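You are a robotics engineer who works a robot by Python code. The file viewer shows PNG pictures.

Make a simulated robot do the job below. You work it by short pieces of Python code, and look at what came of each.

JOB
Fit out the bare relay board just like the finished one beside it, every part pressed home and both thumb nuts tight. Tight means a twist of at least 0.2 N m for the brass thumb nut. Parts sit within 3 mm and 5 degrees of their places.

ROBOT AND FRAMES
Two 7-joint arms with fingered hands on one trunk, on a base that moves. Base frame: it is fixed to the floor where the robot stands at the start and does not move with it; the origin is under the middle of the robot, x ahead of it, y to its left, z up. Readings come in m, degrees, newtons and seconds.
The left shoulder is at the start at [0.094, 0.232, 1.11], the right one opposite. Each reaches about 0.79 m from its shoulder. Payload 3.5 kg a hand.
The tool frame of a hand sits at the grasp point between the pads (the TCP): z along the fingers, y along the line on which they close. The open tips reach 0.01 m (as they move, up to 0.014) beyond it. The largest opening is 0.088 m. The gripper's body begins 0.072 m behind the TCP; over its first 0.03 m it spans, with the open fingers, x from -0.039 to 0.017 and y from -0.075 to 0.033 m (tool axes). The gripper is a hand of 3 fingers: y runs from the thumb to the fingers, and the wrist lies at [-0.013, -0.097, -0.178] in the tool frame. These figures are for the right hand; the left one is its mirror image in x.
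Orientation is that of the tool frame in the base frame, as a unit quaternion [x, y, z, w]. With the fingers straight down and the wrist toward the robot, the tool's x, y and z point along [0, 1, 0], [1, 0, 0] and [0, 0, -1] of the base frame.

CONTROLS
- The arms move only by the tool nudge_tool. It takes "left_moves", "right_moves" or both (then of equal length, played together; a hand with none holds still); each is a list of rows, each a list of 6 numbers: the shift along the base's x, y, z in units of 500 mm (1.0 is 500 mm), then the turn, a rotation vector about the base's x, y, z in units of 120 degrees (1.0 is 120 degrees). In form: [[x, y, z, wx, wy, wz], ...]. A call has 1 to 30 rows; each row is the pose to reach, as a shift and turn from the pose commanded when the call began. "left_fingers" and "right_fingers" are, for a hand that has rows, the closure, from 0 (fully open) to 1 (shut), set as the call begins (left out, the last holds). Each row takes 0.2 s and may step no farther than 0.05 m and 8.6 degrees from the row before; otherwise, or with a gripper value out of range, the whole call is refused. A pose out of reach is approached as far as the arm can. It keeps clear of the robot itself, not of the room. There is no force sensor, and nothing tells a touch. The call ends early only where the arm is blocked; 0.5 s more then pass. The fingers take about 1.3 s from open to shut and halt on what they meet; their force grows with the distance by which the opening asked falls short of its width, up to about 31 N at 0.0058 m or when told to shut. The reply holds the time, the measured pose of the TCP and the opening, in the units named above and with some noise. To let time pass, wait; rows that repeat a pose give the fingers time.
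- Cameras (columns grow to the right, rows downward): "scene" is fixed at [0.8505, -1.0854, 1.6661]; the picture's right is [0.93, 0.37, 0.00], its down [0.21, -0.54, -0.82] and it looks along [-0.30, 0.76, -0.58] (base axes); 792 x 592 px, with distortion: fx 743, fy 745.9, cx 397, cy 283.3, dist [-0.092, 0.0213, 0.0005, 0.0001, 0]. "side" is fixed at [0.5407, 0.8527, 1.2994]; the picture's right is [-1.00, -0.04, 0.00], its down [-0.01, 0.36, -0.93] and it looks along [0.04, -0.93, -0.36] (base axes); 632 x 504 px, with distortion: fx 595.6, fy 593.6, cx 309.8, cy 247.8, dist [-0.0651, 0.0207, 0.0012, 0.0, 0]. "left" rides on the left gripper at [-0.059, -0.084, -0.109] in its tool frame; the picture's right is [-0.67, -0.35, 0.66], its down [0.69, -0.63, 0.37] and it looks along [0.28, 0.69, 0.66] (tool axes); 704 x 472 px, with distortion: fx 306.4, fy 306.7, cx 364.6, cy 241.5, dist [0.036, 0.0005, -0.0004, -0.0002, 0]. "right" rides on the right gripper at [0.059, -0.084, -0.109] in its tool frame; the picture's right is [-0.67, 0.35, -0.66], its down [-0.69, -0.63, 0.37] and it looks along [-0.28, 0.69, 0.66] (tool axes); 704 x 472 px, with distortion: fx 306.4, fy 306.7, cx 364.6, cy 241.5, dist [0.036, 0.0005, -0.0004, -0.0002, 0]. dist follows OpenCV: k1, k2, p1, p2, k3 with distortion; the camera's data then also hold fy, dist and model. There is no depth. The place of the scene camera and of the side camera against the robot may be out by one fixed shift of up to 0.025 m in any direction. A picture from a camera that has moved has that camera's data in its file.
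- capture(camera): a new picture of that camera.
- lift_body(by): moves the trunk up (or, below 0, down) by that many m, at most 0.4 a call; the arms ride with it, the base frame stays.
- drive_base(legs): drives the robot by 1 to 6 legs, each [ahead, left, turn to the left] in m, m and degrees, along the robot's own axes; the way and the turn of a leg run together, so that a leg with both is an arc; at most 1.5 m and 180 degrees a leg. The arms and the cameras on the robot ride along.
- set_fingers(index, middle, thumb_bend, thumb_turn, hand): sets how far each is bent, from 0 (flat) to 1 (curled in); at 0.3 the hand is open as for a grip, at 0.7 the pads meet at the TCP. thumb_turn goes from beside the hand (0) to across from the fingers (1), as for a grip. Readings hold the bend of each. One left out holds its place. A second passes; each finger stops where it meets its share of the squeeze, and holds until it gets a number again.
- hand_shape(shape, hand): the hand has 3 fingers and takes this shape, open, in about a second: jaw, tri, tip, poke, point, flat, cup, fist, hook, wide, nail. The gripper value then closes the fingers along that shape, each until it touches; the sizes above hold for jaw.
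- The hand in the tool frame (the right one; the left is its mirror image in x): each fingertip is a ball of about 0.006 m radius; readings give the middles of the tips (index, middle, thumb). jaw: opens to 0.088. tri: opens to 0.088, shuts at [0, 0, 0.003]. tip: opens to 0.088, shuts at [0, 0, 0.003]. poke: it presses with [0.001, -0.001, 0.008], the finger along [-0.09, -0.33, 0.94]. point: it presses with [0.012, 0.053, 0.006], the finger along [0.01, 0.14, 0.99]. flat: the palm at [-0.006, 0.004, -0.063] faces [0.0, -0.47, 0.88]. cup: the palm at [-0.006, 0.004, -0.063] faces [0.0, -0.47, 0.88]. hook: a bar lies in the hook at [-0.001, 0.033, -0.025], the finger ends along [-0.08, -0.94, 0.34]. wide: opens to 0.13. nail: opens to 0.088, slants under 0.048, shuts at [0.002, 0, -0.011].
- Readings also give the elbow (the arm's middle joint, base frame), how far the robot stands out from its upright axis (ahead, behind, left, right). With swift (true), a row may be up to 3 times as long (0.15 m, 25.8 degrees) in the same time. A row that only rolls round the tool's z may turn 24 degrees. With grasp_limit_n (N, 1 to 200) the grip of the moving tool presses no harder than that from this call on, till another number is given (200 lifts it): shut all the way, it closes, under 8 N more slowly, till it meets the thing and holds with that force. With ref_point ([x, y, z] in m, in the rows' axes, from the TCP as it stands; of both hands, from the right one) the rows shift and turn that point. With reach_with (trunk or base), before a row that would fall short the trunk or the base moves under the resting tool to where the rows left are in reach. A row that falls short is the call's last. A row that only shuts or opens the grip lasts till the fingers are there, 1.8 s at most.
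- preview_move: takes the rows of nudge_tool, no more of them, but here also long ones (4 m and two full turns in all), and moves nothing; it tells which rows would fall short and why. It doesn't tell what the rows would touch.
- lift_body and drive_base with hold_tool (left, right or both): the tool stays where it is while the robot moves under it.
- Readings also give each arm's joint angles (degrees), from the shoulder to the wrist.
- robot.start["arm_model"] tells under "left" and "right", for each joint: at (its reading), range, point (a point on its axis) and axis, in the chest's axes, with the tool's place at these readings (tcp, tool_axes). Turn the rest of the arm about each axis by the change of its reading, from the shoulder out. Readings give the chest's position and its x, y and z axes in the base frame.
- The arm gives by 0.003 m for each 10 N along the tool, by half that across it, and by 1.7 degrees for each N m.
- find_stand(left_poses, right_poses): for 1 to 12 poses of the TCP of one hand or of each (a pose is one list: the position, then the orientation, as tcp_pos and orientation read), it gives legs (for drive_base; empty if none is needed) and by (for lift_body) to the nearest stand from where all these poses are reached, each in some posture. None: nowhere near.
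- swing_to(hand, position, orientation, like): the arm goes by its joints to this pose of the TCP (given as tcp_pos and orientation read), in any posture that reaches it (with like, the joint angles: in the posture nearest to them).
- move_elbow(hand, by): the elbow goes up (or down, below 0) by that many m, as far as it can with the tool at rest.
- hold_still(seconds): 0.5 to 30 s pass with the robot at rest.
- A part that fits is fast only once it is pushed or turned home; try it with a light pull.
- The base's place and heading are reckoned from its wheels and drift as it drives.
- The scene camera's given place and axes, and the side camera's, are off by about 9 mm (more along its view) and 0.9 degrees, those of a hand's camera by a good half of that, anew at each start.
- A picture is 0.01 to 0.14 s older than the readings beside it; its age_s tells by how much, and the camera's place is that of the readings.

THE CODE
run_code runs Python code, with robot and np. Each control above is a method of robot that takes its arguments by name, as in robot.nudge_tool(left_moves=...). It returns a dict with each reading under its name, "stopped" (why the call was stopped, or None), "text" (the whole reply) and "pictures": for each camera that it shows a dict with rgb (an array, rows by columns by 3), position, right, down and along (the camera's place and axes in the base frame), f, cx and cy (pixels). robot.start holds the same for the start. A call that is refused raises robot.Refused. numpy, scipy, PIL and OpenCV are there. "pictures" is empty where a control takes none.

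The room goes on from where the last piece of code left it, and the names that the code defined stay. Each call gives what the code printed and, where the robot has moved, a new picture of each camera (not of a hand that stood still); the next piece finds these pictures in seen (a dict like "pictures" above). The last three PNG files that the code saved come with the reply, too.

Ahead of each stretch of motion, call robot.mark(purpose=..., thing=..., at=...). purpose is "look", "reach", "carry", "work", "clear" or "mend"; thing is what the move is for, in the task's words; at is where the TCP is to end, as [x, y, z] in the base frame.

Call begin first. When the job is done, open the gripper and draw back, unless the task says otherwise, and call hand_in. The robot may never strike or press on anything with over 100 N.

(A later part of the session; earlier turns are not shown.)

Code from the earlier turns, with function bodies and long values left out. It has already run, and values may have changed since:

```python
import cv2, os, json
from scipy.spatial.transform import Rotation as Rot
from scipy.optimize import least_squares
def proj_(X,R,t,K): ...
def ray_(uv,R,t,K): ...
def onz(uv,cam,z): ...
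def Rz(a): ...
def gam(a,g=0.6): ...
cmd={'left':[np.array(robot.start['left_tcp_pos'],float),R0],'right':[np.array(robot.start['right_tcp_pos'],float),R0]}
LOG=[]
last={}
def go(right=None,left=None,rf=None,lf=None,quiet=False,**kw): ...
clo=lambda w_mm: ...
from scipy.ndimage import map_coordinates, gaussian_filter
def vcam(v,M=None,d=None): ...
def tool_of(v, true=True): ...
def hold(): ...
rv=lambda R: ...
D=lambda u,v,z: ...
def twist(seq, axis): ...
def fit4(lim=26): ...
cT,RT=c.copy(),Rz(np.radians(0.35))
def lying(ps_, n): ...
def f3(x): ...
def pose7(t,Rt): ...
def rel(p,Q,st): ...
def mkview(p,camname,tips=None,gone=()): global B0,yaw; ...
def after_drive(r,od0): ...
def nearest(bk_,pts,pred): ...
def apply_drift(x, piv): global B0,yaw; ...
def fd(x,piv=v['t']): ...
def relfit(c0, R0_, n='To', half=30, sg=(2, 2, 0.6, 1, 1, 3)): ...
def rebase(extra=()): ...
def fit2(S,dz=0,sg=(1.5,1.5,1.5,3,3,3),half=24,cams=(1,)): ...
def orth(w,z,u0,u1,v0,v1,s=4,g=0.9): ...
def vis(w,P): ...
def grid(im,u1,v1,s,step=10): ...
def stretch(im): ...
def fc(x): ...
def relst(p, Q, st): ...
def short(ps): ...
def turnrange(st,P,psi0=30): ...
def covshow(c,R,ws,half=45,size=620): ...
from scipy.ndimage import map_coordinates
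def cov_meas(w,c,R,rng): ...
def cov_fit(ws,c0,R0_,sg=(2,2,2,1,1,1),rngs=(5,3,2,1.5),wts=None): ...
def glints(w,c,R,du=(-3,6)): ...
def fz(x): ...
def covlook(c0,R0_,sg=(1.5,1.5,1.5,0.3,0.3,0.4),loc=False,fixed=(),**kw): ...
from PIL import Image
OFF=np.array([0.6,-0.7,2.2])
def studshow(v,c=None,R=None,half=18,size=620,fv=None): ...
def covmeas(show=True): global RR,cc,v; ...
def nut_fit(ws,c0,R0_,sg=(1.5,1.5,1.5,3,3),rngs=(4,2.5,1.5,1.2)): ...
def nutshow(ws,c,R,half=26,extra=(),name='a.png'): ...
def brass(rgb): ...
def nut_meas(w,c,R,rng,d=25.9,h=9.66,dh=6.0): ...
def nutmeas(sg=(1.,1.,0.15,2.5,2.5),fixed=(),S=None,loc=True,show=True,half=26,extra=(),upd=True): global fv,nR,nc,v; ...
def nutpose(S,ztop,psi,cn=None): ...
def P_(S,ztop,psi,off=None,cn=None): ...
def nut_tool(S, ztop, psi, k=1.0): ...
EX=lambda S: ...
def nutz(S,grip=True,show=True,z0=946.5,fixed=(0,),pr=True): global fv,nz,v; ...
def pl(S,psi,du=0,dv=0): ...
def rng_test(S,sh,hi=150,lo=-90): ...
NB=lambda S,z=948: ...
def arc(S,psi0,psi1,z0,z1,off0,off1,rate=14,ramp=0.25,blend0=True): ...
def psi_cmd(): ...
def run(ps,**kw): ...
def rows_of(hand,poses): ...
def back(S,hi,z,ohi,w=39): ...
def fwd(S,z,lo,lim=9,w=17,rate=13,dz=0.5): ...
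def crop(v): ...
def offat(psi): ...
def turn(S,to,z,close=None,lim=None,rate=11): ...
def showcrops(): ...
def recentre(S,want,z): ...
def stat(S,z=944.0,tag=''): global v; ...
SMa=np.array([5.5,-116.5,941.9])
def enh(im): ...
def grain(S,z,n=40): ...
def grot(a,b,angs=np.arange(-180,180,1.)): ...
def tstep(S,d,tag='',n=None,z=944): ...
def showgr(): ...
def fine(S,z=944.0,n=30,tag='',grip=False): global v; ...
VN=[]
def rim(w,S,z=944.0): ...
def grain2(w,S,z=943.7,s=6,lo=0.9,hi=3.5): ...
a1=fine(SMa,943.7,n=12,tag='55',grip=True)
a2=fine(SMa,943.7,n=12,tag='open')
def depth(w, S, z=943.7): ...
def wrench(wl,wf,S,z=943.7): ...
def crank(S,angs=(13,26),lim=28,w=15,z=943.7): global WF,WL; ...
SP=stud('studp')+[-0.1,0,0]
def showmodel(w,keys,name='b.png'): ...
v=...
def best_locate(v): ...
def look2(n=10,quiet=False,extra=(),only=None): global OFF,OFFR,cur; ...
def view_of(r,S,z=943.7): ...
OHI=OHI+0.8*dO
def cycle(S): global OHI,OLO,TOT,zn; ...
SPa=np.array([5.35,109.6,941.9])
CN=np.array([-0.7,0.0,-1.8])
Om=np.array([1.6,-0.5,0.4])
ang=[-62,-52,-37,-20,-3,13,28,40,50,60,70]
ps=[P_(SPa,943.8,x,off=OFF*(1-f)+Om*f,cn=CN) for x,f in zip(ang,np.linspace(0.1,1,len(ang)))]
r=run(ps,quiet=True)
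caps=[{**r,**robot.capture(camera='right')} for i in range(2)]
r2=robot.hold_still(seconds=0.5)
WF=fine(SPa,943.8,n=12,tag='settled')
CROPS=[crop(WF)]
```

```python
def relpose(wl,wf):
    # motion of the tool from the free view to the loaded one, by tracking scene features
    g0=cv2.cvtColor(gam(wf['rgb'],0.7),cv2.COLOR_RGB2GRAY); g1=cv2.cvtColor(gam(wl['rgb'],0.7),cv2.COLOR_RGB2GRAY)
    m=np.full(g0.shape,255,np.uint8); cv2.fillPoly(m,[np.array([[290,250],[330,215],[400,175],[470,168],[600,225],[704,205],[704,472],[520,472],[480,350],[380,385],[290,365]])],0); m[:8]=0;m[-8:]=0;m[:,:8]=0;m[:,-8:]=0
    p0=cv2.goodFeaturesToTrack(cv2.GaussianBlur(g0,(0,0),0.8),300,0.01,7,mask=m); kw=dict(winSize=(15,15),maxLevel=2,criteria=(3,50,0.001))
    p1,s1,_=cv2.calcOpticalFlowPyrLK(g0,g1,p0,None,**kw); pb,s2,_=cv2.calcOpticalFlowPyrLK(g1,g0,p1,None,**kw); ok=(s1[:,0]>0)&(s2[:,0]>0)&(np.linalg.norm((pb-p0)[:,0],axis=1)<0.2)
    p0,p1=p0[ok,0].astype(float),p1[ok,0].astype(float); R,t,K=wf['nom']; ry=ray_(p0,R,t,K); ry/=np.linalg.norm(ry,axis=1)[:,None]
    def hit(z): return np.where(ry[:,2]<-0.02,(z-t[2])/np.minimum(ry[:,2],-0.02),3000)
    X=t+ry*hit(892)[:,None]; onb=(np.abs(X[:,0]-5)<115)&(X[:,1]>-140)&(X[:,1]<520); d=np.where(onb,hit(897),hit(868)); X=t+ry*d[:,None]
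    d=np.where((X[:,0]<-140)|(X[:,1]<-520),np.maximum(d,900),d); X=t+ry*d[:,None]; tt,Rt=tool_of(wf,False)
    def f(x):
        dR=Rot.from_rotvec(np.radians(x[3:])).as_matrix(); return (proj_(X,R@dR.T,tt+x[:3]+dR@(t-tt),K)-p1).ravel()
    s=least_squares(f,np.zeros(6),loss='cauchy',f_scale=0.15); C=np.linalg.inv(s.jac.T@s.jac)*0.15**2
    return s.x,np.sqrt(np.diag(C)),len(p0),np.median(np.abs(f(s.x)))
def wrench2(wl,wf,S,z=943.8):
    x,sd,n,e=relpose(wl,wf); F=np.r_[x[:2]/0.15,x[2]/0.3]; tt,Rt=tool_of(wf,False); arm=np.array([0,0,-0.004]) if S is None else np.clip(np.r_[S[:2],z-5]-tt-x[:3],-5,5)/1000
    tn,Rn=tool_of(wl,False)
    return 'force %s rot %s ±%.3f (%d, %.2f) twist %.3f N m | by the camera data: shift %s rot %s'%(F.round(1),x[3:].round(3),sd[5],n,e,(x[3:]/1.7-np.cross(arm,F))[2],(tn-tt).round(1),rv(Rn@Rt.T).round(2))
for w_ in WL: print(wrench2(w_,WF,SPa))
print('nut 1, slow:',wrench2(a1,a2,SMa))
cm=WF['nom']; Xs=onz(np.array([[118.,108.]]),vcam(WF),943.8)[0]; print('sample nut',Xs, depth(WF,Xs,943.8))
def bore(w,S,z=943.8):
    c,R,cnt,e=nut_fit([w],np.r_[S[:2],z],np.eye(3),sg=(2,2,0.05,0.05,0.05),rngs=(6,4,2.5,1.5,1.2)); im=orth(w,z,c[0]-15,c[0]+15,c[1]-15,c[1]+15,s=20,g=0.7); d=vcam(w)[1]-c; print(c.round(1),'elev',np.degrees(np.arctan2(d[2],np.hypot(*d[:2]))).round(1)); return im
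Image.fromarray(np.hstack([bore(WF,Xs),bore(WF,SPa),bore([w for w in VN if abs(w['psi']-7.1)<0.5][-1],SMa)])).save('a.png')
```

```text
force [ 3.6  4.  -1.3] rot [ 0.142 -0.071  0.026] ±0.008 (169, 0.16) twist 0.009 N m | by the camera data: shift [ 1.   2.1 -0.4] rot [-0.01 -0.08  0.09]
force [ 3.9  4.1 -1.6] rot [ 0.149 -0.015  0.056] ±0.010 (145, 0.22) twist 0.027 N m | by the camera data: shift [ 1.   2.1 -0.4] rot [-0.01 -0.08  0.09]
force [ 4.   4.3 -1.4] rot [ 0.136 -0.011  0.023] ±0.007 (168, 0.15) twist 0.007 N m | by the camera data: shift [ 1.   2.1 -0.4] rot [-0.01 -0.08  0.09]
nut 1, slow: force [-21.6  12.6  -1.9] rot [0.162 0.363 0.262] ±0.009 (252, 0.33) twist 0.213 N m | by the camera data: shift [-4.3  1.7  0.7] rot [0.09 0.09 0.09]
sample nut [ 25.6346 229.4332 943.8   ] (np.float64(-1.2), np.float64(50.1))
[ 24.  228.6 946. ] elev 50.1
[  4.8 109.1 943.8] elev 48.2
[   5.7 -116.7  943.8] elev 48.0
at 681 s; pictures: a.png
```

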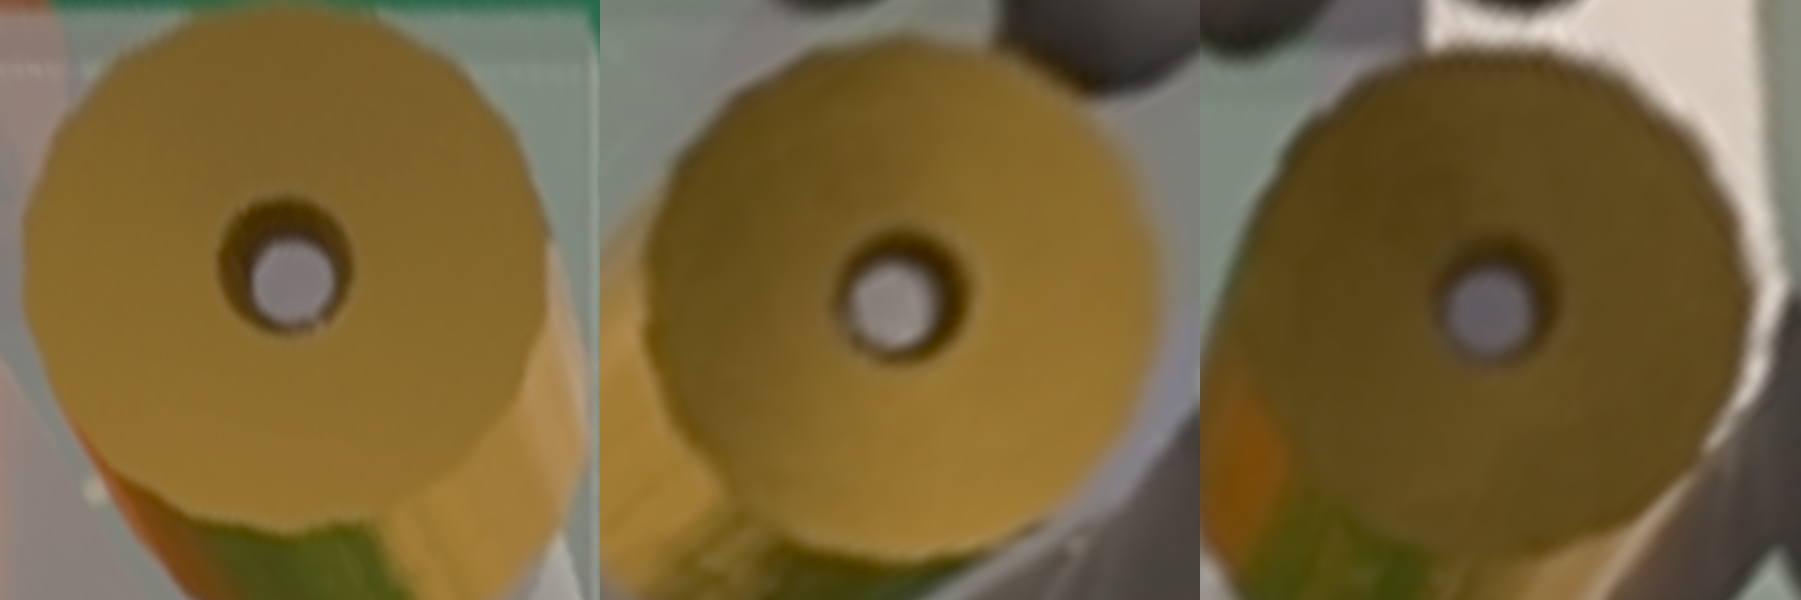

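```python
CN=np.array([-1.2,0.0,-1.8]); OLO=np.array([1.6,-0.8,0.5])
run(arc(SPa,psi_cmd(),140,943.8,943.8,OLO,OHI,rate=19),rf=clo(39),quiet=True)
nutz(SP,grip=False,z0=943.8,fixed=(1,),show=False); print(depth(v,SPa,943.8))
def crank2(S,ps,lim,w,z=943.7):
    global WL,WF
    r=run(ps,rf=clo(w),grasp_limit_n=lim,quiet=True); tips=(np.array(r['right_fingertips'])*1000).round(1).tolist()
    caps=[{**r,**robot.capture(camera='right')} for i in range(3)]
    r3=go(right=hold(),rf=clo(38),quiet=True)
    WL=[view_of(x,S,z) for x in caps]; WF=fine(S,z,n=12,tag='open'); WF['loaded']=WL; CROPS.insert(-1,crop(WL[0])); print('t',r['time_s'],r3['time_s'],'tips',tips,WF['st'])
    for w_ in WL[:2]: print('  model:',wrench(w_,WF,S,z)); print('  track:',wrench2(w_,WF,S,z))
    print(' depth',depth(WF,S,z))
CROPS=[]
crank2(SPa,hold()+arc(SPa,140,45,943.8,943.6,OHI,np.array([2.3,-1.0,0.4]),rate=13),10,17); showcrops()
```

```text
psi 140.00 tool [  5.  108.2 941.9] off [ 2.2 -0.7  0.9] [ 0.48 -0.24 -0.  ] | z 942.48 [37, 29, 25, 72] | free [  5.4 109.8 943.8] [ 0.5 -0.8] | in hand [-2.2  1.5 -0.6] 0.0379 [[5.1, 24.8, 3.3], [-9.8, 25.1, 3.8], [0.4, -25.9, 3.2]]
(np.float64(-1.28), np.float64(47.3))
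open psi 44.808 cmd 45.00 off [ 2.86 -0.88 -0.11] [-0.355 -0.226 -0.192] | in hand [-0.9 -0.5 -2.4] w 0.037 [[5.4, 24.0, 3.0], [-9.5, 25.5, 3.9], [0.0, -26.2, 2.1]]
t 686.2 687.6 tips [[5.6, 14.1, 3.7], [-9.8, 15.9, 2.8], [1.2, -16.7, 3.0]] (126, 0.16)
  model: force [-13.3   6.5   2.2] N, rot [0.029 0.013 0.171] deg, twist about the stud 0.112 N m, nut in hand [-3.   0.2 -1.7]
  track: force [-9.9  5.5 -0. ] rot [ 0.115 -0.015  0.189] ±0.007 (240, 0.15) twist 0.130 N m | by the camera data: shift [-3.7  1.3  0.6] rot [ 0.04 -0.08  0.12]
  model: force [-13.4   6.4   2.3] N, rot [0.028 0.014 0.172] deg, twist about the stud 0.113 N m, nut in hand [-3.   0.3 -1.7]
  track: force [-9.9  5.5 -0. ] rot [ 0.116 -0.009  0.189] ±0.007 (239, 0.16) twist 0.129 N m | by the camera data: shift [-3.7  1.3  0.6] rot [ 0.04 -0.08  0.12]
 depth (np.float64(-1.3), np.float64(47.9))
at 688 s; pictures: scene, right, side, a.png
```

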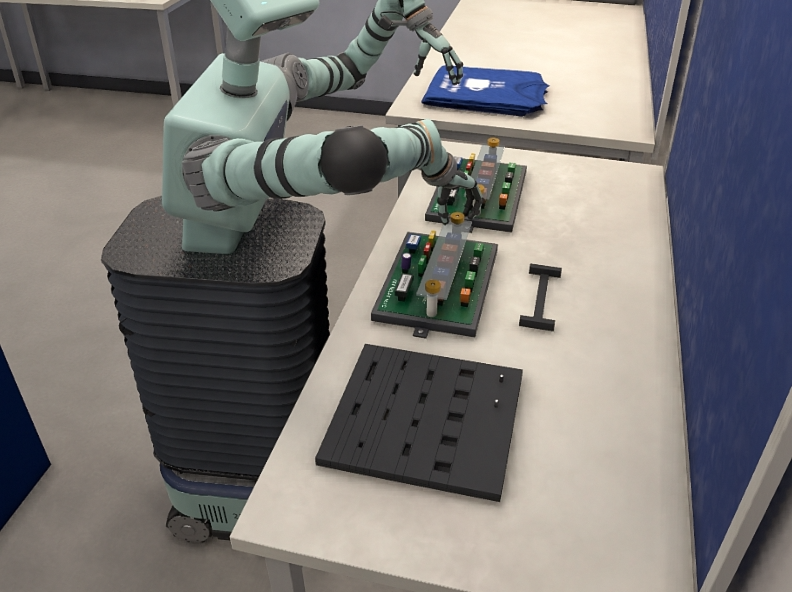

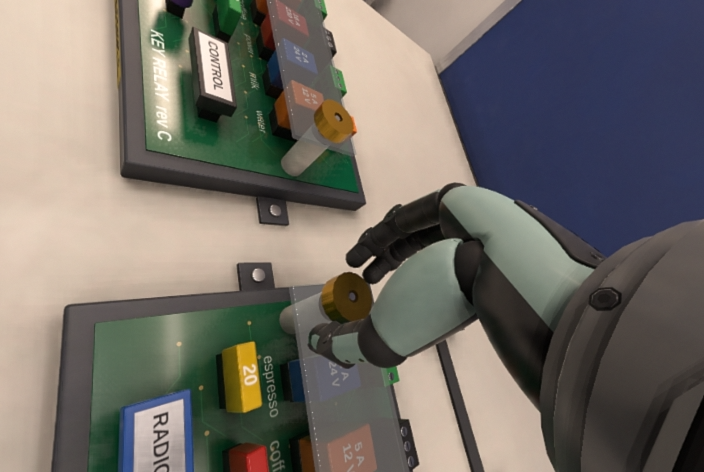

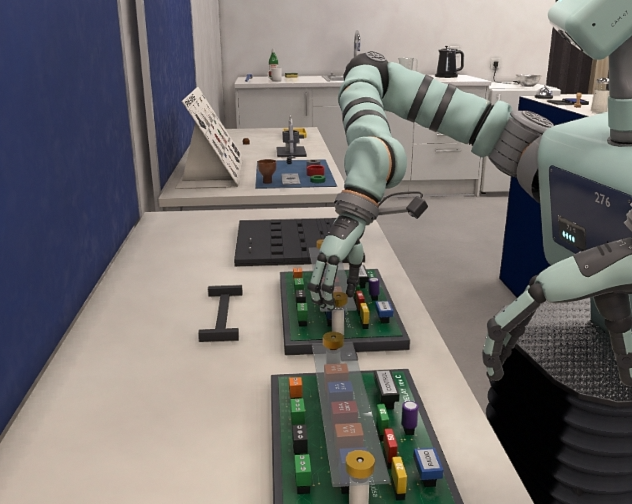

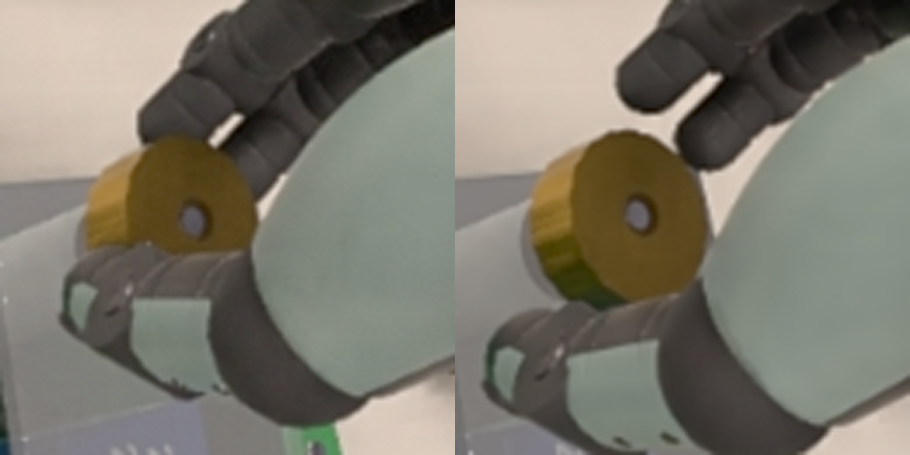

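```python
tw=lambda S,angs,z=943.7: hold()+twist([(-a_,0,0,0) for a_ in angs],np.r_[S[:2],z])
crank2(SPa,tw(SPa,(0,10,20,30)),28,15); showcrops(); print(LOG[-2]['r']['right_grip_width'],LOG[-2]['r']['right_bend'])
```

```text
open psi 14.945 cmd 15.00 off [ 2.   -1.81 -0.42] [-0.648 -0.265 -0.056] | in hand [-0.2  0.6 -2.7] w 0.038 [[4.8, 25.1, 3.0], [-8.9, 24.9, 3.5], [0.1, -26.7, 2.9]]
t 689.7 691.2 tips [[5.4, 10.9, 2.3], [-10.6, 17.8, 2.3], [2.8, -12.5, 2.0]] (154, 0.1)
  model: force [-12.4  28.3   1.9] N, rot [0.452 0.23  0.59 ] deg, twist about the stud 0.330 N m, nut in hand [-4.8  1.2 -2.1]
  track: force [-11.9  24.7   1.4] rot [0.563 0.018 0.647] ±0.008 (192, 0.21) twist 0.365 N m | by the camera data: shift [-0.9  5.1  1.5] rot [ 0.31 -0.    0.35]
  model: force [-12.3  28.7   2. ] N, rot [0.446 0.268 0.612] deg, twist about the stud 0.343 N m, nut in hand [-4.9  1.2 -2.1]
  track: force [-12.   24.7   1.3] rot [0.575 0.002 0.648] ±0.008 (193, 0.22) twist 0.365 N m | by the camera data: shift [-0.9  5.1  1.5] rot [ 0.31 -0.    0.35]
 depth (np.float64(-1.32), np.float64(47.4))
0.0175 [0.66, 0.6, 0.62, 1.0]
at 691 s; pictures: scene, right, side, a.png
```

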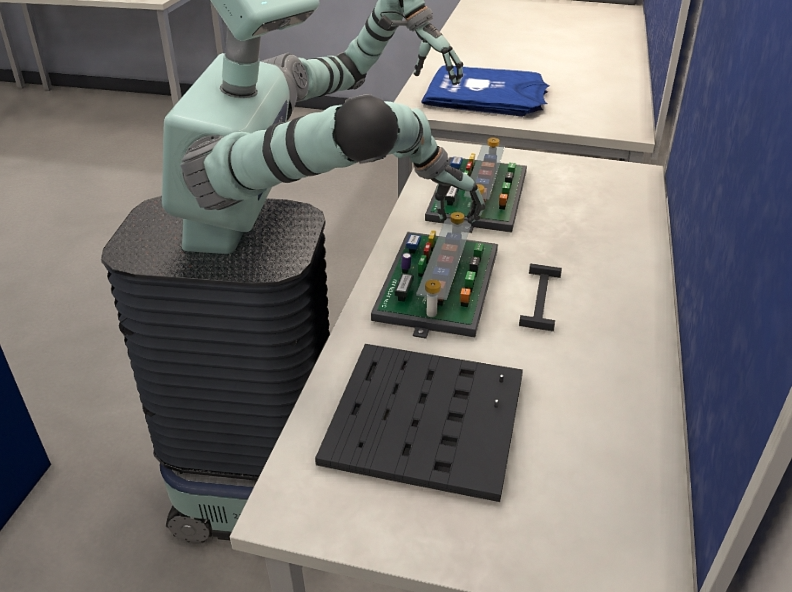

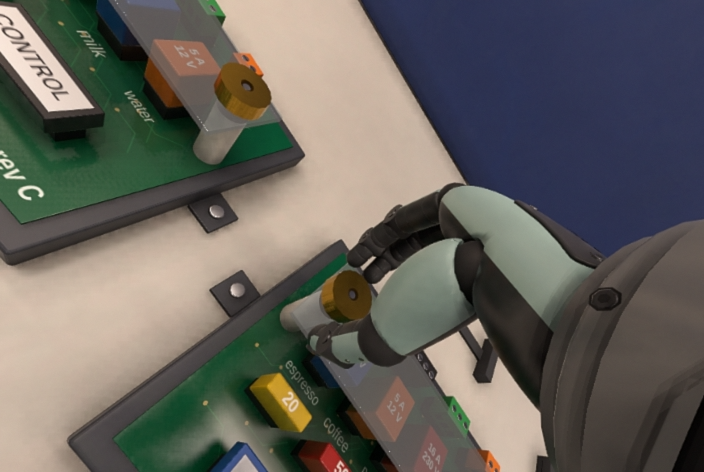

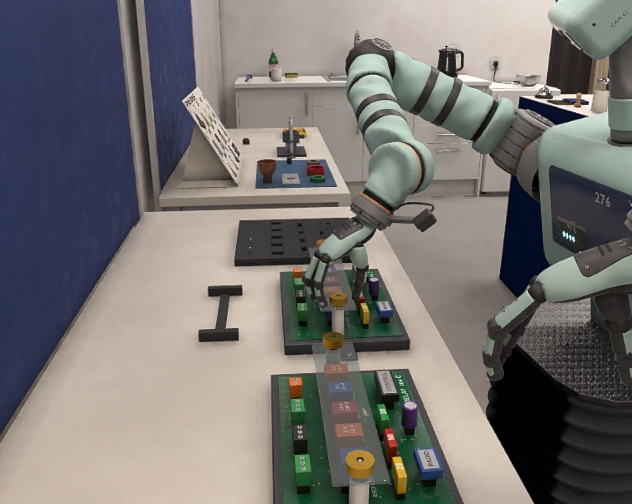

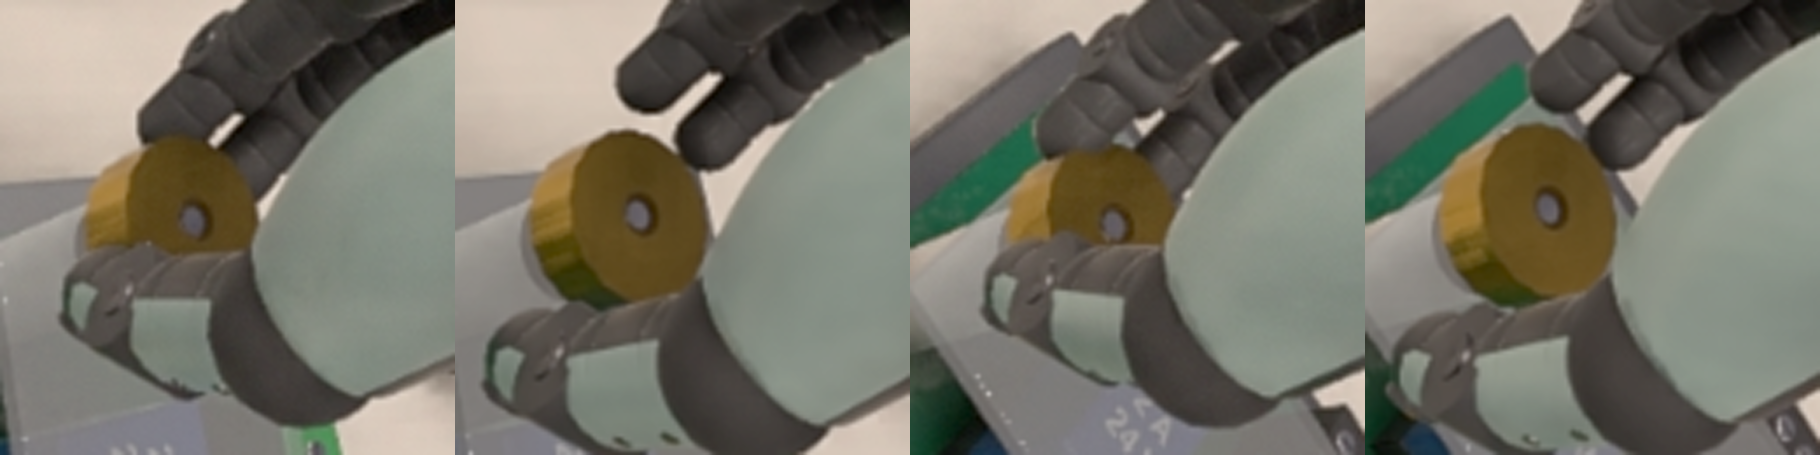

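```python
for i,L_ in enumerate(LOG):
    r_=L_['r']
    if r_['time_s']>577.5 and (r_['time_s']<587 or r_['time_s']>668):
        A=np.array(r_['chest axes']); print(r_['time_s'],r_['chest position'],'yaw %.2f'%np.degrees(np.arctan2(-A[1,0],A[1,1])),'roll %.2f'%np.degrees(A[1,2]),'pitch %.2f'%np.degrees(np.arcsin(-A[0,2])),r_['robot x, y, heading'],'er',L_['er'].round(2),r_['right_grip_width'],r_['right_joint angles'])
```

```text
578.1 [0.091, 0.0108, 1.0964] yaw 14.87 roll -0.06 pitch 11.76 [0.0578, 0.0017, 15.0] er [0.   0.   0.15] 0.0154 [88.0, 100.9, -79.7, 123.5, 124.3, -48.0, -7.0]
579.6 [0.0925, 0.0096, 1.096] yaw 14.86 roll -0.01 pitch 11.88 [0.0579, 0.0017, 15.0] er [ 0.04 -0.25  0.04] 0.0401 [88.1, 101.0, -79.6, 123.2, 124.3, -48.1, -7.1]
581.1 [0.0925, 0.0094, 1.0957] yaw 14.86 roll 0.02 pitch 11.82 [0.0578, 0.0017, 15.0] er [-0.1   0.06  0.47] 0.0168 [89.5, 102.3, -80.0, 132.2, 94.0, -49.8, 43.1]
583.0 [0.0935, 0.0109, 1.0971] yaw 14.86 roll -0.01 pitch 11.88 [0.0578, 0.0017, 15.0] er [-0.21 -0.14  0.26] 0.0369 [89.5, 102.5, -80.0, 132.5, 93.7, -49.7, 43.4]
585.1 [0.0923, 0.0102, 1.0963] yaw 14.86 roll -0.05 pitch 11.82 [0.0579, 0.0017, 15.0] er [-0.08  0.08  0.74] 0.0189 [95.8, 97.2, -84.2, 138.7, 81.3, -73.4, 96.3]
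586.4 [0.093, 0.009, 1.0961] yaw 14.86 roll -0.01 pitch 11.85 [0.0579, 0.0017, 15.0] er [-0.    0.16  0.17] 0.0381 [95.9, 97.0, -84.1, 138.5, 81.5, -73.9, 96.7]
669.5 [0.0937, 0.0137, 1.0943] yaw 14.87 roll -0.10 pitch 12.04 [0.0578, 0.0017, 15.0] er [-0.02  0.11  0.1 ] 0.038 [145.7, 18.4, -129.4, 92.9, 149.3, -89.7, 173.0]
672.3 [0.0929, 0.0107, 1.0966] yaw 14.86 roll -0.06 pitch 11.93 [0.0578, 0.0017, 15.0] er [-0.16 -0.2   0.33] 0.0383 [124.8, 59.7, -111.7, 114.9, 106.7, -30.1, 23.1]
675.1 [0.0925, 0.0108, 1.0966] yaw 14.86 roll -0.07 pitch 11.92 [0.0579, 0.0017, 15.0] er [-0.21 -0.15  0.23] 0.018 [132.9, 54.3, -117.8, 121.8, 76.4, -42.6, 90.5]
676.6 [0.0929, 0.0107, 1.0966] yaw 14.87 roll -0.06 pitch 11.94 [0.0578, 0.0017, 15.0] er [-0.11 -0.2   0.34] 0.0366 [132.9, 54.3, -117.8, 121.8, 76.3, -42.6, 90.5]
679.1 [0.0935, 0.0128, 1.0955] yaw 14.86 roll -0.12 pitch 12.03 [0.0579, 0.0017, 15.0] er [-0.06  0.09  0.17] 0.0176 [144.3, 33.8, -123.3, 115.2, 104.9, -70.8, 148.3]
680.5 [0.0928, 0.012, 1.0941] yaw 14.86 roll -0.09 pitch 11.99 [0.0578, 0.0017, 15.0] er [-0.06  0.09  0.17] 0.0369 [144.4, 33.7, -123.3, 115.1, 105.2, -70.9, 148.2]
683.0 [0.0933, 0.0115, 1.0939] yaw 14.86 roll -0.06 pitch 12.02 [0.0578, 0.0017, 15.0] er [ 0.28 -0.38 -0.02] 0.0379 [98.5, 47.3, -76.4, 84.5, 159.1, -93.0, -50.6]
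686.2 [0.0933, 0.0115, 1.0947] yaw 14.87 roll -0.09 pitch 12.00 [0.0578, 0.0017, 15.0] er [-0.26 -0.    0.13] 0.0199 [117.6, 59.3, -99.5, 121.6, 81.9, -53.9, 78.9]
687.6 [0.0932, 0.0112, 1.0947] yaw 14.86 roll -0.05 pitch 12.05 [0.0579, 0.0017, 15.0] er [-0.26 -0.   -0.13] 0.037 [117.6, 59.3, -99.5, 121.5, 82.2, -54.1, 78.8]
689.7 [0.0916, 0.0141, 1.0947] yaw 14.89 roll -0.19 pitch 12.01 [0.0578, 0.0018, 15.0] er [-0.17  0.15  0.63] 0.0175 [124.2, 50.9, -103.4, 122.1, 86.1, -74.9, 121.4]
691.2 [0.0936, 0.0109, 1.0942] yaw 14.86 roll -0.07 pitch 12.05 [0.0578, 0.0016, 15.0] er [-0.5   0.12  0.12] 0.038 [124.4, 50.9, -103.6, 122.0, 86.4, -75.4, 121.6]
at 691 s; pictures: none, as the robot has not moved
```

```python
xt=v['Rt'][:,0]; c_=np.r_[SPa[:2],943.7]
d0=recentre(SPa,[0.6,0.2,-2.3],943.7); print(d0)
p,Q=cmd['right']; go(right=[(p+D(*d0),Q)],quiet=True); fine(SPa,943.7,n=8,tag='centred')
seq=[]
for a_,s_ in ((0,0),(9,0.5),(18,1.0),(27,1.5)):
    x_=Rz(np.radians(-a_))@xt; seq.append((-a_,-s_*x_[0],-s_*x_[1],0))
crank2(SPa,hold()+twist(seq,c_),28,15); showcrops(); print([L_['er'].round(2) for L_ in LOG[-2:]])
```

```text
[ 0.5928 -0.7113  0.4313]
centred psi 14.952 cmd 15.00 off [ 1.61 -1.1  -0.3 ] [-0.632 -0.214 -0.049] | in hand [-0.2  0.4 -2.2] w 0.0381 [[4.8, 25.1, 3.0], [-8.9, 24.9, 3.5], [0.1, -26.7, 2.9]]
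open psi -12.082 cmd -12.00 off [ 1.83 -1.65  0.25] [-0.331  0.172 -0.082] | in hand [ 1.8  0.1 -1.6] w 0.0376 [[5.6, 25.0, 3.3], [-10.4, 24.4, 3.2], [-0.5, -26.5, 1.4]]
t 693.9 695.1 tips [[6.8, 15.1, 2.6], [-9.7, 15.6, 1.9], [-1.6, -14.9, 1.8]] (165, 0.2)
  model: force [-3.1 16.6  0.7] N, rot [0.099 0.05  0.085] deg, twist about the stud 0.037 N m, nut in hand [-0.5  1.  -1.4]
  track: force [-3.1 13.   0.4] rot [ 0.193 -0.039  0.103] ±0.008 (188, 0.17) twist 0.050 N m | by the camera data: shift [-0.6  2.7  0.3] rot [0.06 0.1  0.13]
  model: force [-3.1 16.6  0.5] N, rot [0.091 0.036 0.079] deg, twist about the stud 0.034 N m, nut in hand [-0.5  1.  -1.5]
  track: force [-3.1 13.   0.4] rot [ 0.192 -0.038  0.101] ±0.008 (188, 0.17) twist 0.049 N m | by the camera data: shift [-0.6  2.7  0.3] rot [0.06 0.1  0.13]
 depth (np.float64(-1.5), np.float64(48.3))
[array([-0.2 ,  0.28,  0.1 ]), array([-0.2 ,  0.28, -0.06])]
at 695 s; pictures: scene, right, side, a.png
```

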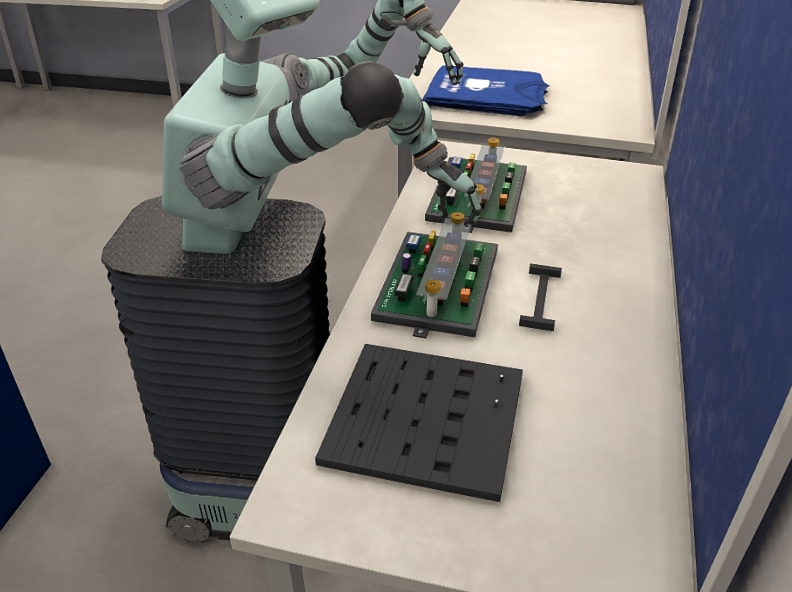

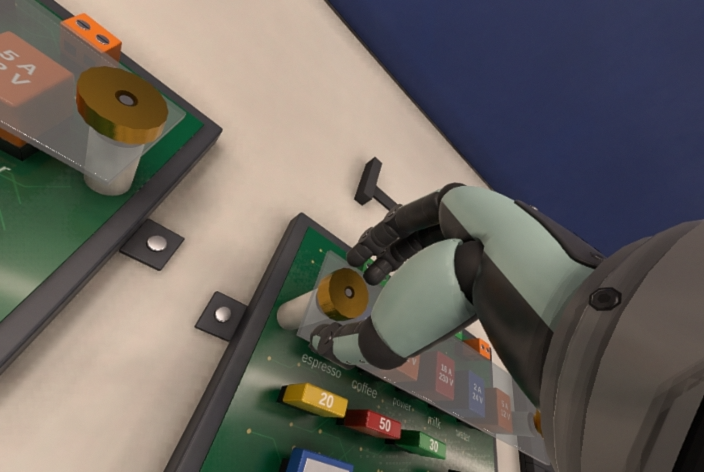

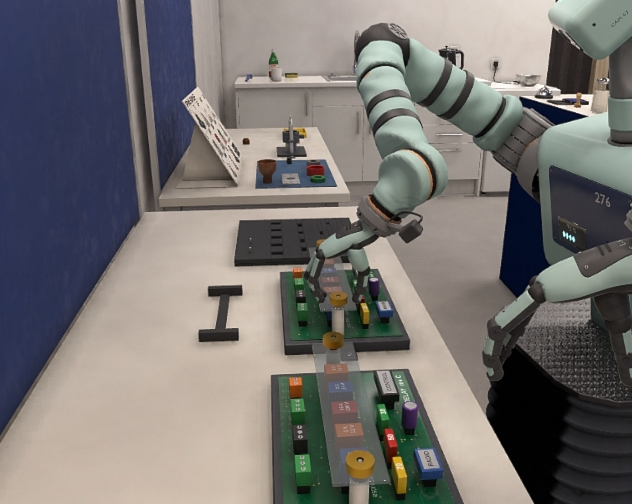

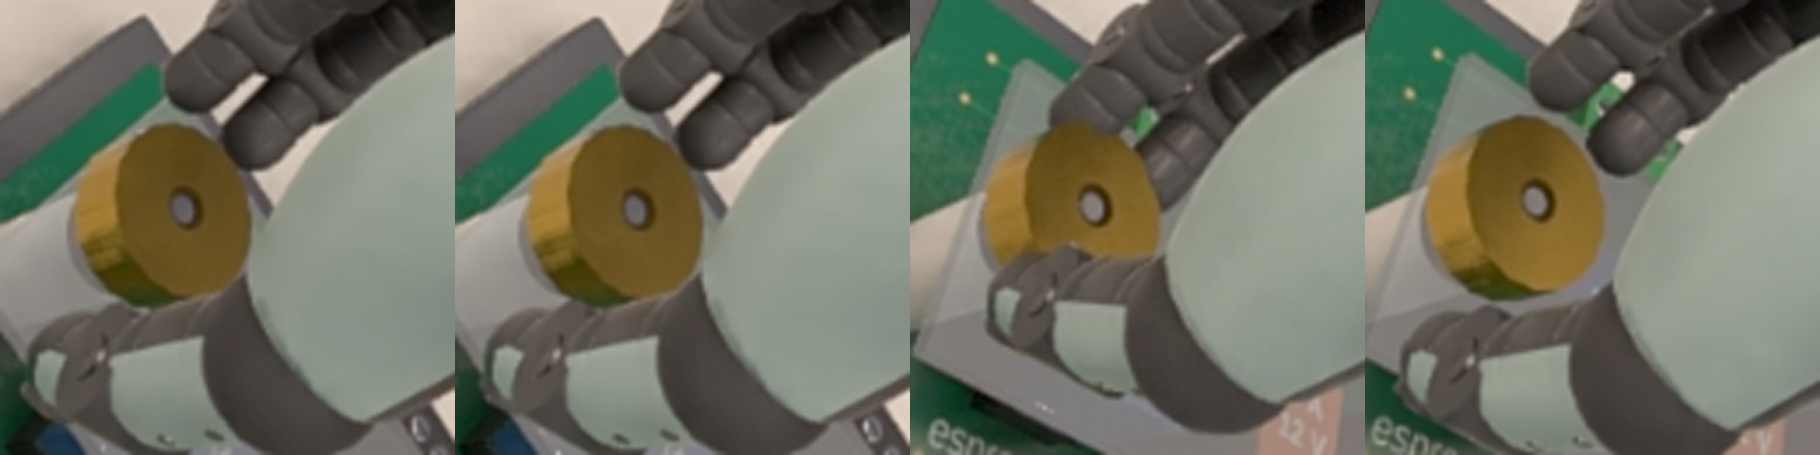

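```python
def rimdev(w,S,z=943.7,rng=1.6):
    w=dict(w); w.pop('brass2',None); w.pop('lum2',None)
    c,R,cnt,e=nut_fit([w],np.r_[S[:2],z],np.eye(3),sg=(2,2,0.05,0.05,0.05),rngs=(5,3,2,1.5,1.2)); cm=vcam(w)
    a=np.radians(np.arange(0,360,1.5)); N=np.c_[np.cos(a),np.sin(a),0*a]; face=((cm[1]-(c+N*13))*N).sum(1)/np.linalg.norm(cm[1]-c); F=w['rgb'].astype(np.float32)@[.3,.59,.11]
    rs=np.arange(11.0,15.01,0.04); out=[]
    for dz,sel in ((0,np.ones(len(a),bool)),(-9.66,face>0.08)):
        P=c+[0,0,dz]+N[:,None]*rs[None,:,None]; uv=proj_(P.reshape(-1,3),*cm); pr=map_coordinates(F,[uv[:,1],uv[:,0]],order=3).reshape(len(a),-1)
        g=np.abs(pr[:,16:]-pr[:,:-16]); r2=rs[8:-8]; g[:,(r2<12.2)|(r2>13.7)]=0; i=g.argmax(1); k=g.max(1); ok=sel&(k>7)&(r2[i]>12.25)&(r2[i]<13.65)
        out.append((np.degrees(a),r2[i],ok,k))
    return out
def harm(out,N):
    A=[];b=[]
    for a,r,ok,k in out:
        wt=np.minimum(k,25)/25*ok; sm=gaussian_filter(r*wt,7,mode='wrap')/np.maximum(gaussian_filter(wt,7,mode='wrap'),1e-3); d=np.clip(r-sm,-0.35,0.35); good=ok&(gaussian_filter(ok*1.,3,mode='wrap')>0.8)
        t=np.radians(a[good])*N; A.append(np.c_[np.cos(t),np.sin(t)]*wt[good,None]); b.append(d[good]*wt[good])
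    A=np.vstack(A); b=np.concatenate(b); x=np.linalg.lstsq(A,b,rcond=None)[0]
    return np.hypot(*x),np.degrees(np.arctan2(x[1],x[0]))/N%(360/N),len(b),np.std(b-A@x)
Xs=onz(np.array([[127.,99.]]),vcam(WF),943.8)[0]; o=rimdev(WF,Xs); print([(N,round(harm(o,N)[0],3)) for N in range(10,33)])
for w in VN:
    if w['tag'] in('open','hi','settled','centred'):
        S_=SMa if w['t'][1]<0 else SPa; o=rimdev(w,S_); sp=[harm(o,N)[0] for N in range(12,26)]
        print('m' if w['t'][1]<0 else 'p',w['tag'],'psi %.0f'%w['psi'],'bestN',12+int(np.argmax(sp)),*['| N=%d amp %.3f phase %.1f n %d sd %.2f'%(N,*harm(o,N)) for N in(16,18,20)])
```

```text
[(10, np.float64(0.022)), (11, np.float64(0.018)), (12, np.float64(0.014)), (13, np.float64(0.022)), (14, np.float64(0.039)), (15, np.float64(0.054)), (16, np.float64(0.014)), (17, np.float64(0.038)), (18, np.float64(0.118)), (19, np.float64(0.025)), (20, np.float64(0.004)), (21, np.float64(0.035)), (22, np.float64(0.026)), (23, np.float64(0.02)), (24, np.float64(0.016)), (25, np.float64(0.004)), (26, np.float64(0.006)), (27, np.float64(0.014)), (28, np.float64(0.006)), (29, np.float64(0.008)), (30, np.float64(0.003)), (31, np.float64(0.006)), (32, np.float64(0.004))]
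m open psi -47 bestN 18 | N=16 amp 0.027 phase 10.6 n 258 sd 0.11 | N=18 amp 0.093 phase 0.2 n 258 sd 0.09 | N=20 amp 0.036 phase 8.6 n 258 sd 0.11
m hi psi 118 bestN 18 | N=16 amp 0.015 phase 7.3 n 215 sd 0.11 | N=18 amp 0.096 phase 0.9 n 215 sd 0.09 | N=20 amp 0.026 phase 7.8 n 215 sd 0.11
m open psi 63 bestN 19 | N=16 amp 0.028 phase 19.2 n 231 sd 0.10 | N=18 amp 0.061 phase 0.1 n 231 sd 0.10 | N=20 amp 0.005 phase 1.2 n 231 sd 0.11
m open psi 37 bestN 18 | N=16 amp 0.009 phase 9.7 n 213 sd 0.09 | N=18 amp 0.101 phase 9.8 n 213 sd 0.06 | N=20 amp 0.021 phase 10.2 n 213 sd 0.09
m open psi 7 bestN 18 | N=16 amp 0.011 phase 14.4 n 238 sd 0.13 | N=18 amp 0.090 phase 11.0 n 238 sd 0.11 | N=20 amp 0.028 phase 2.9 n 238 sd 0.13
p open psi -65 bestN 15 | N=16 amp 0.036 phase 13.6 n 204 sd 0.10 | N=18 amp 0.034 phase 7.7 n 204 sd 0.10 | N=20 amp 0.017 phase 12.3 n 204 sd 0.10
p settled psi 70 bestN 18 | N=16 amp 0.023 phase 10.8 n 311 sd 0.11 | N=18 amp 0.106 phase 7.4 n 311 sd 0.08 | N=20 amp 0.047 phase 7.5 n 311 sd 0.11
p open psi 40 bestN 18 | N=16 amp 0.030 phase 2.9 n 237 sd 0.11 | N=18 amp 0.098 phase 5.7 n 237 sd 0.09 | N=20 amp 0.015 phase 15.8 n 237 sd 0.11
p open psi -15 bestN 18 | N=16 amp 0.025 phase 20.6 n 218 sd 0.09 | N=18 amp 0.112 phase 18.6 n 218 sd 0.06 | N=20 amp 0.032 phase 16.9 n 218 sd 0.09
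p open psi 45 bestN 18 | N=16 amp 0.008 phase 18.0 n 187 sd 0.11 | N=18 amp 0.113 phase 4.9 n 187 sd 0.08 | N=20 amp 0.022 phase 7.8 n 187 sd 0.11
p open psi 15 bestN 18 | N=16 amp 0.024 phase 14.0 n 237 sd 0.10 | N=18 amp 0.110 phase 16.1 n 237 sd 0.08 | N=20 amp 0.035 phase 16.7 n 237 sd 0.10
p centred psi 15 bestN 18 | N=16 amp 0.011 phase 16.6 n 230 sd 0.11 | N=18 amp 0.101 phase 16.6 n 230 sd 0.09 | N=20 amp 0.017 phase 15.2 n 230 sd 0.11
p open psi -12 bestN 18 | N=16 amp 0.031 phase 20.9 n 262 sd 0.09 | N=18 amp 0.080 phase 15.6 n 262 sd 0.08 | N=20 amp 0.018 phase 12.0 n 262 sd 0.09
at 695 s; pictures: none, as the robot has not moved
```

```python
from scipy.special import erf
def depth3(w,S,z=943.7,show=None):
    w=dict(w); w.pop('brass2',None); w.pop('lum2',None)
    c,R,cnt,e=nut_fit([w],np.r_[S[:2],z],np.eye(3),sg=(2,2,0.05,0.05,0.05),rngs=(5,3,2,1.5,1.2)); cm=vcam(w); d=cm[1]-c; tn=d[2]/np.hypot(*d[:2]); d=d*[1,1,0]/np.hypot(*d[:2])
    q=proj_(c,*cm)[0]; h=int(6*cm[2][0]/((c-cm[1])@cm[0][2]))+2; x0,y0=int(q[0])-h,int(q[1])-h; Y=(w['rgb'].astype(np.float32)@[.299,.587,.114])[y0:y0+2*h+1,x0:x0+2*h+1]
    K=4; g=(np.arange((2*h+1)*K)+0.5)/K-0.5; xx,yy=np.meshgrid(g+x0,g+y0); P=onz(np.c_[xx.ravel(),yy.ravel()],cm,c[2])[:,:2]-c[:2]; P=P.reshape(xx.shape+(2,))
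    inn=np.hypot(*P[K//2::K,K//2::K].transpose(2,0,1))<5.2; st=lambda t:0.5*(1+erf(t/0.08))
    def basis(x):
        b=st(RB-np.linalg.norm(P-x[:2],axis=-1)); t=st(RT-np.linalg.norm(P-x[:2]-d[:2]*x[2]/tn-np.array([-d[1],d[0]])*x[3],axis=-1))*b; o=1-b
        L=[o,o*P[...,0],o*P[...,1],b-t,t]; out=[]
        for B in L:
            B=B.reshape(2*h+1,K,2*h+1,K).mean((1,3)); B1=gaussian_filter(B,x[4],mode='nearest'); out.append((B1+x[5]*(B1-gaussian_filter(B1,1.2,mode='nearest')))[inn])
        return np.array(out).T
    def f(x):
        A=basis(x); return A@np.linalg.lstsq(A,Y[inn],rcond=None)[0]-Y[inn]
    s=least_squares(f,[0,0,0.7,0,0.7,0.5],diff_step=None,x_scale=[.1,.1,.1,.1,.1,.3]); return s.x,np.std(s.fun),w
RB,RT=3.25,2.1
Xs=onz(np.array([[127.,99.]]),vcam(WF),943.8)[0]; x,e,_=depth3(WF,Xs); print('sample',x.round(2),round(e,1))
for w in VN:
    if w['tag'] in('open','hi','settled','centred'):
        S_=SMa if w['t'][1]<0 else SPa; x,e,_=depth3(w,S_); print('m' if w['t'][1]<0 else 'p',w['tag'],'psi %.0f'%w['psi'],'depth %.2f'%x[2],x.round(2),round(e,1))
```

```text
sample [0.04 0.06 1.04 0.01 0.58 0.03] 2.9
m open psi -47 depth 0.81 [ 0.08  0.07  0.81 -0.    0.67  0.72] 5.1
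m hi psi 118 depth 0.79 [-0.09  0.06  0.79 -0.01  0.61  0.32] 5.4
m open psi 63 depth 0.93 [0.06 0.27 0.93 0.01 0.59 0.18] 2.2
m open psi 37 depth 0.96 [ 0.14  0.2   0.96 -0.03  0.63  0.18] 1.9
m open psi 7 depth 0.97 [0.12 0.17 0.97 0.02 0.64 0.42] 1.6
p open psi -65 depth 0.91 [ 0.05 -0.04  0.91 -0.07  0.63  0.56] 3.6
p settled psi 70 depth 1.06 [ 0.26 -0.16  1.06 -0.06  0.59  0.1 ] 1.8
p open psi 40 depth 0.97 [ 0.13 -0.17  0.97  0.03  0.68  0.65] 1.9
p open psi -15 depth 0.79 [ 0.16 -0.1   0.79  0.03  0.63  0.35] 2.8
p open psi 45 depth 0.99 [ 0.18 -0.17  0.99 -0.02  0.66  0.68] 1.7
p open psi 15 depth 0.93 [ 0.05 -0.16  0.93  0.08  0.68  0.68] 1.9
p centred psi 15 depth 0.89 [ 0.05 -0.16  0.89  0.06  0.65  0.49] 1.8
p open psi -12 depth 0.86 [ 0.09 -0.13  0.86 -0.    0.66  0.79] 1.9
at 695 s; pictures: none, as the robot has not moved
```

```python
CN=np.array([-1.8,0.0,-2.6])
run(arc(SPa,psi_cmd(),60,943.7,943.7,OFF.copy(),np.array([2.6,-1.0,0.1]),rate=17),quiet=True)
def phase(w,S): 
    am,ph,n,sd=harm(rimdev(w,S),18); return 'phase %.1f (amp %.2f n %d)'%(ph,am,n)
CROPS=[]; w0=fine(SPa,943.7,n=12,tag='open'); print(phase(w0,SPa))
go(right=hold(),rf=clo(15),grasp_limit_n=18,quiet=True); w1=fine(SPa,943.7,n=12,tag='shut',grip=True); print(phase(w1,SPa),wrench(w1,w0,SPa))
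def step(S,a_,n=2):
    go(right=twist([(-a_*(k+1)/n,0,0,0) for k in range(n)],np.r_[S[:2],943.7]),quiet=True); w=fine(S,943.7,n=8,tag='step',grip=True); print('   ',last['time_s'],phase(w,S),LOG[-1]['er'].round(2)); return w
w2=step(SPa,8); showcrops()
```

```text
open psi 60.216 cmd 60.00 off [ 2.56 -1.35  0.38] [ 0.083 -0.261  0.216] | in hand [-1.7  0.3 -2.3] w 0.0382 [[6.0, 24.3, 2.7], [-10.4, 24.4, 3.2], [-0.5, -26.5, 1.4]]
phase 16.1 (amp 0.11 n 306)
shut psi 60.112 cmd 60.00 off [ 2.24 -1.28  0.31] [ 0.124 -0.121  0.112] | in hand [-2.   0.4 -2.4] w 0.0222 [[4.7, 14.8, 2.9], [-9.1, 15.9, 2.4], [-0.4, -16.1, 2.0]]
phase 17.2 (amp 0.06 n 136) force [-2.1  0.4 -0.2] N, rot [ 0.041  0.14  -0.103] deg, twist about the stud -0.060 N m, nut in hand [-2.   0.4 -2.4]
step psi 52.146 cmd 52.00 off [ 1.91 -1.14  0.37] [-0.258 -0.083  0.146] | in hand [-2.3  0.5 -2.3] w 0.0203 [[6.4, 14.0, 3.2], [-9.7, 16.0, 3.5], [-1.4, -16.2, 2.4]]
    699.1 phase 14.2 (amp 0.06 n 121) [-0.36  0.02  0.34]
at 699 s; pictures: scene, right, side, a.png
```

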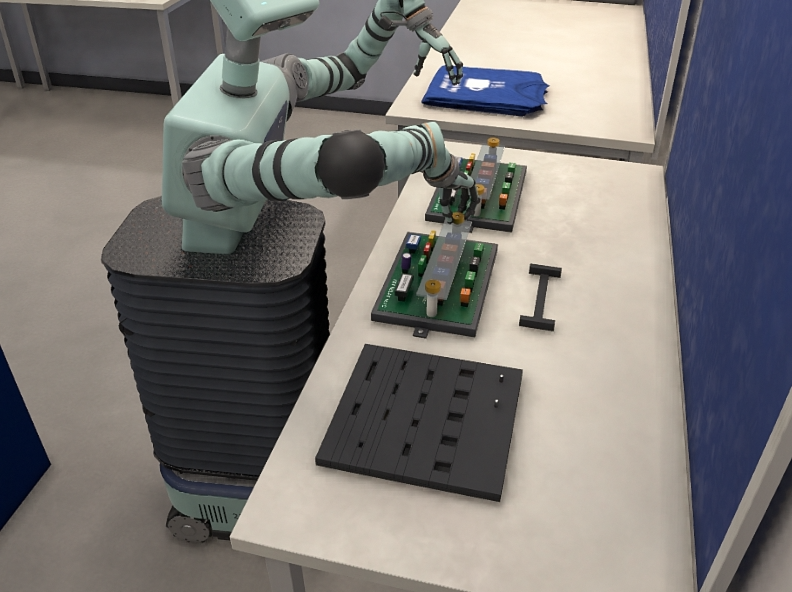

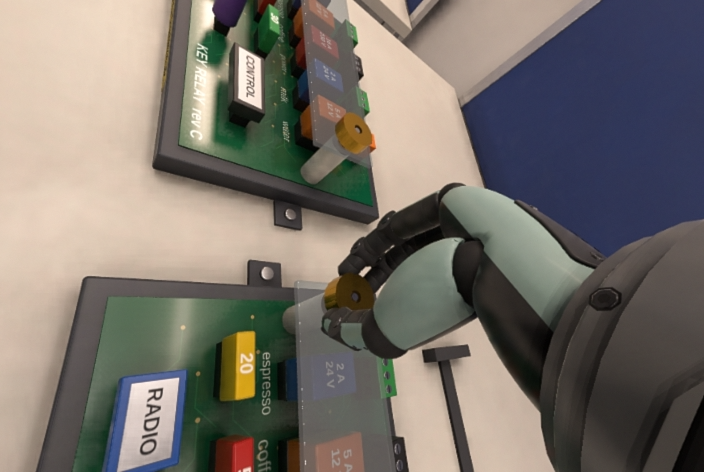

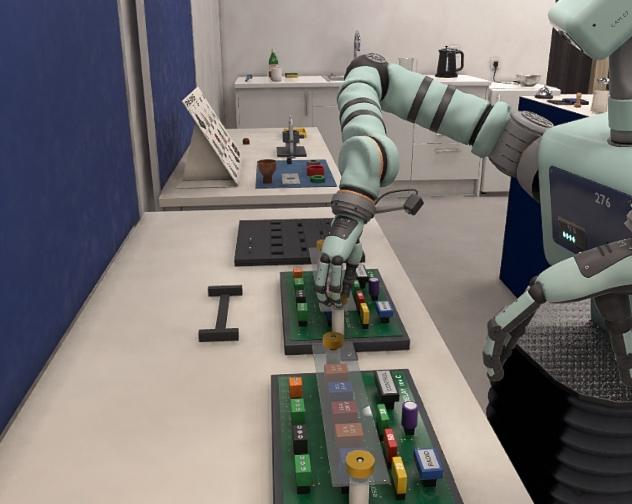

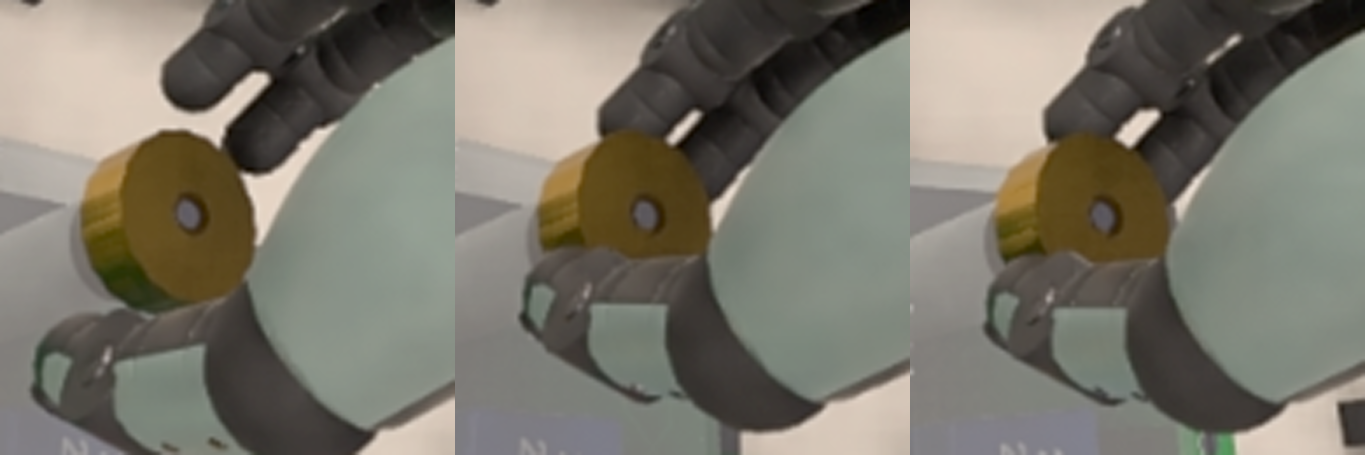

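```python
w3=step(SPa,8); showcrops()
```

```text
step psi 44.059 cmd 44.00 off [ 1.25 -0.68  0.89] [-0.214 -0.356  0.059] | in hand [-3.1  0.7 -1.8] w 0.0195 [[5.1, 13.0, 1.4], [-8.9, 15.8, 3.0], [-3.1, -16.1, 2.4]]
    700.0 phase 16.5 (amp 0.08 n 92) [-0.2  -0.16  0.15]
at 700 s; pictures: scene, right, side, a.png
```

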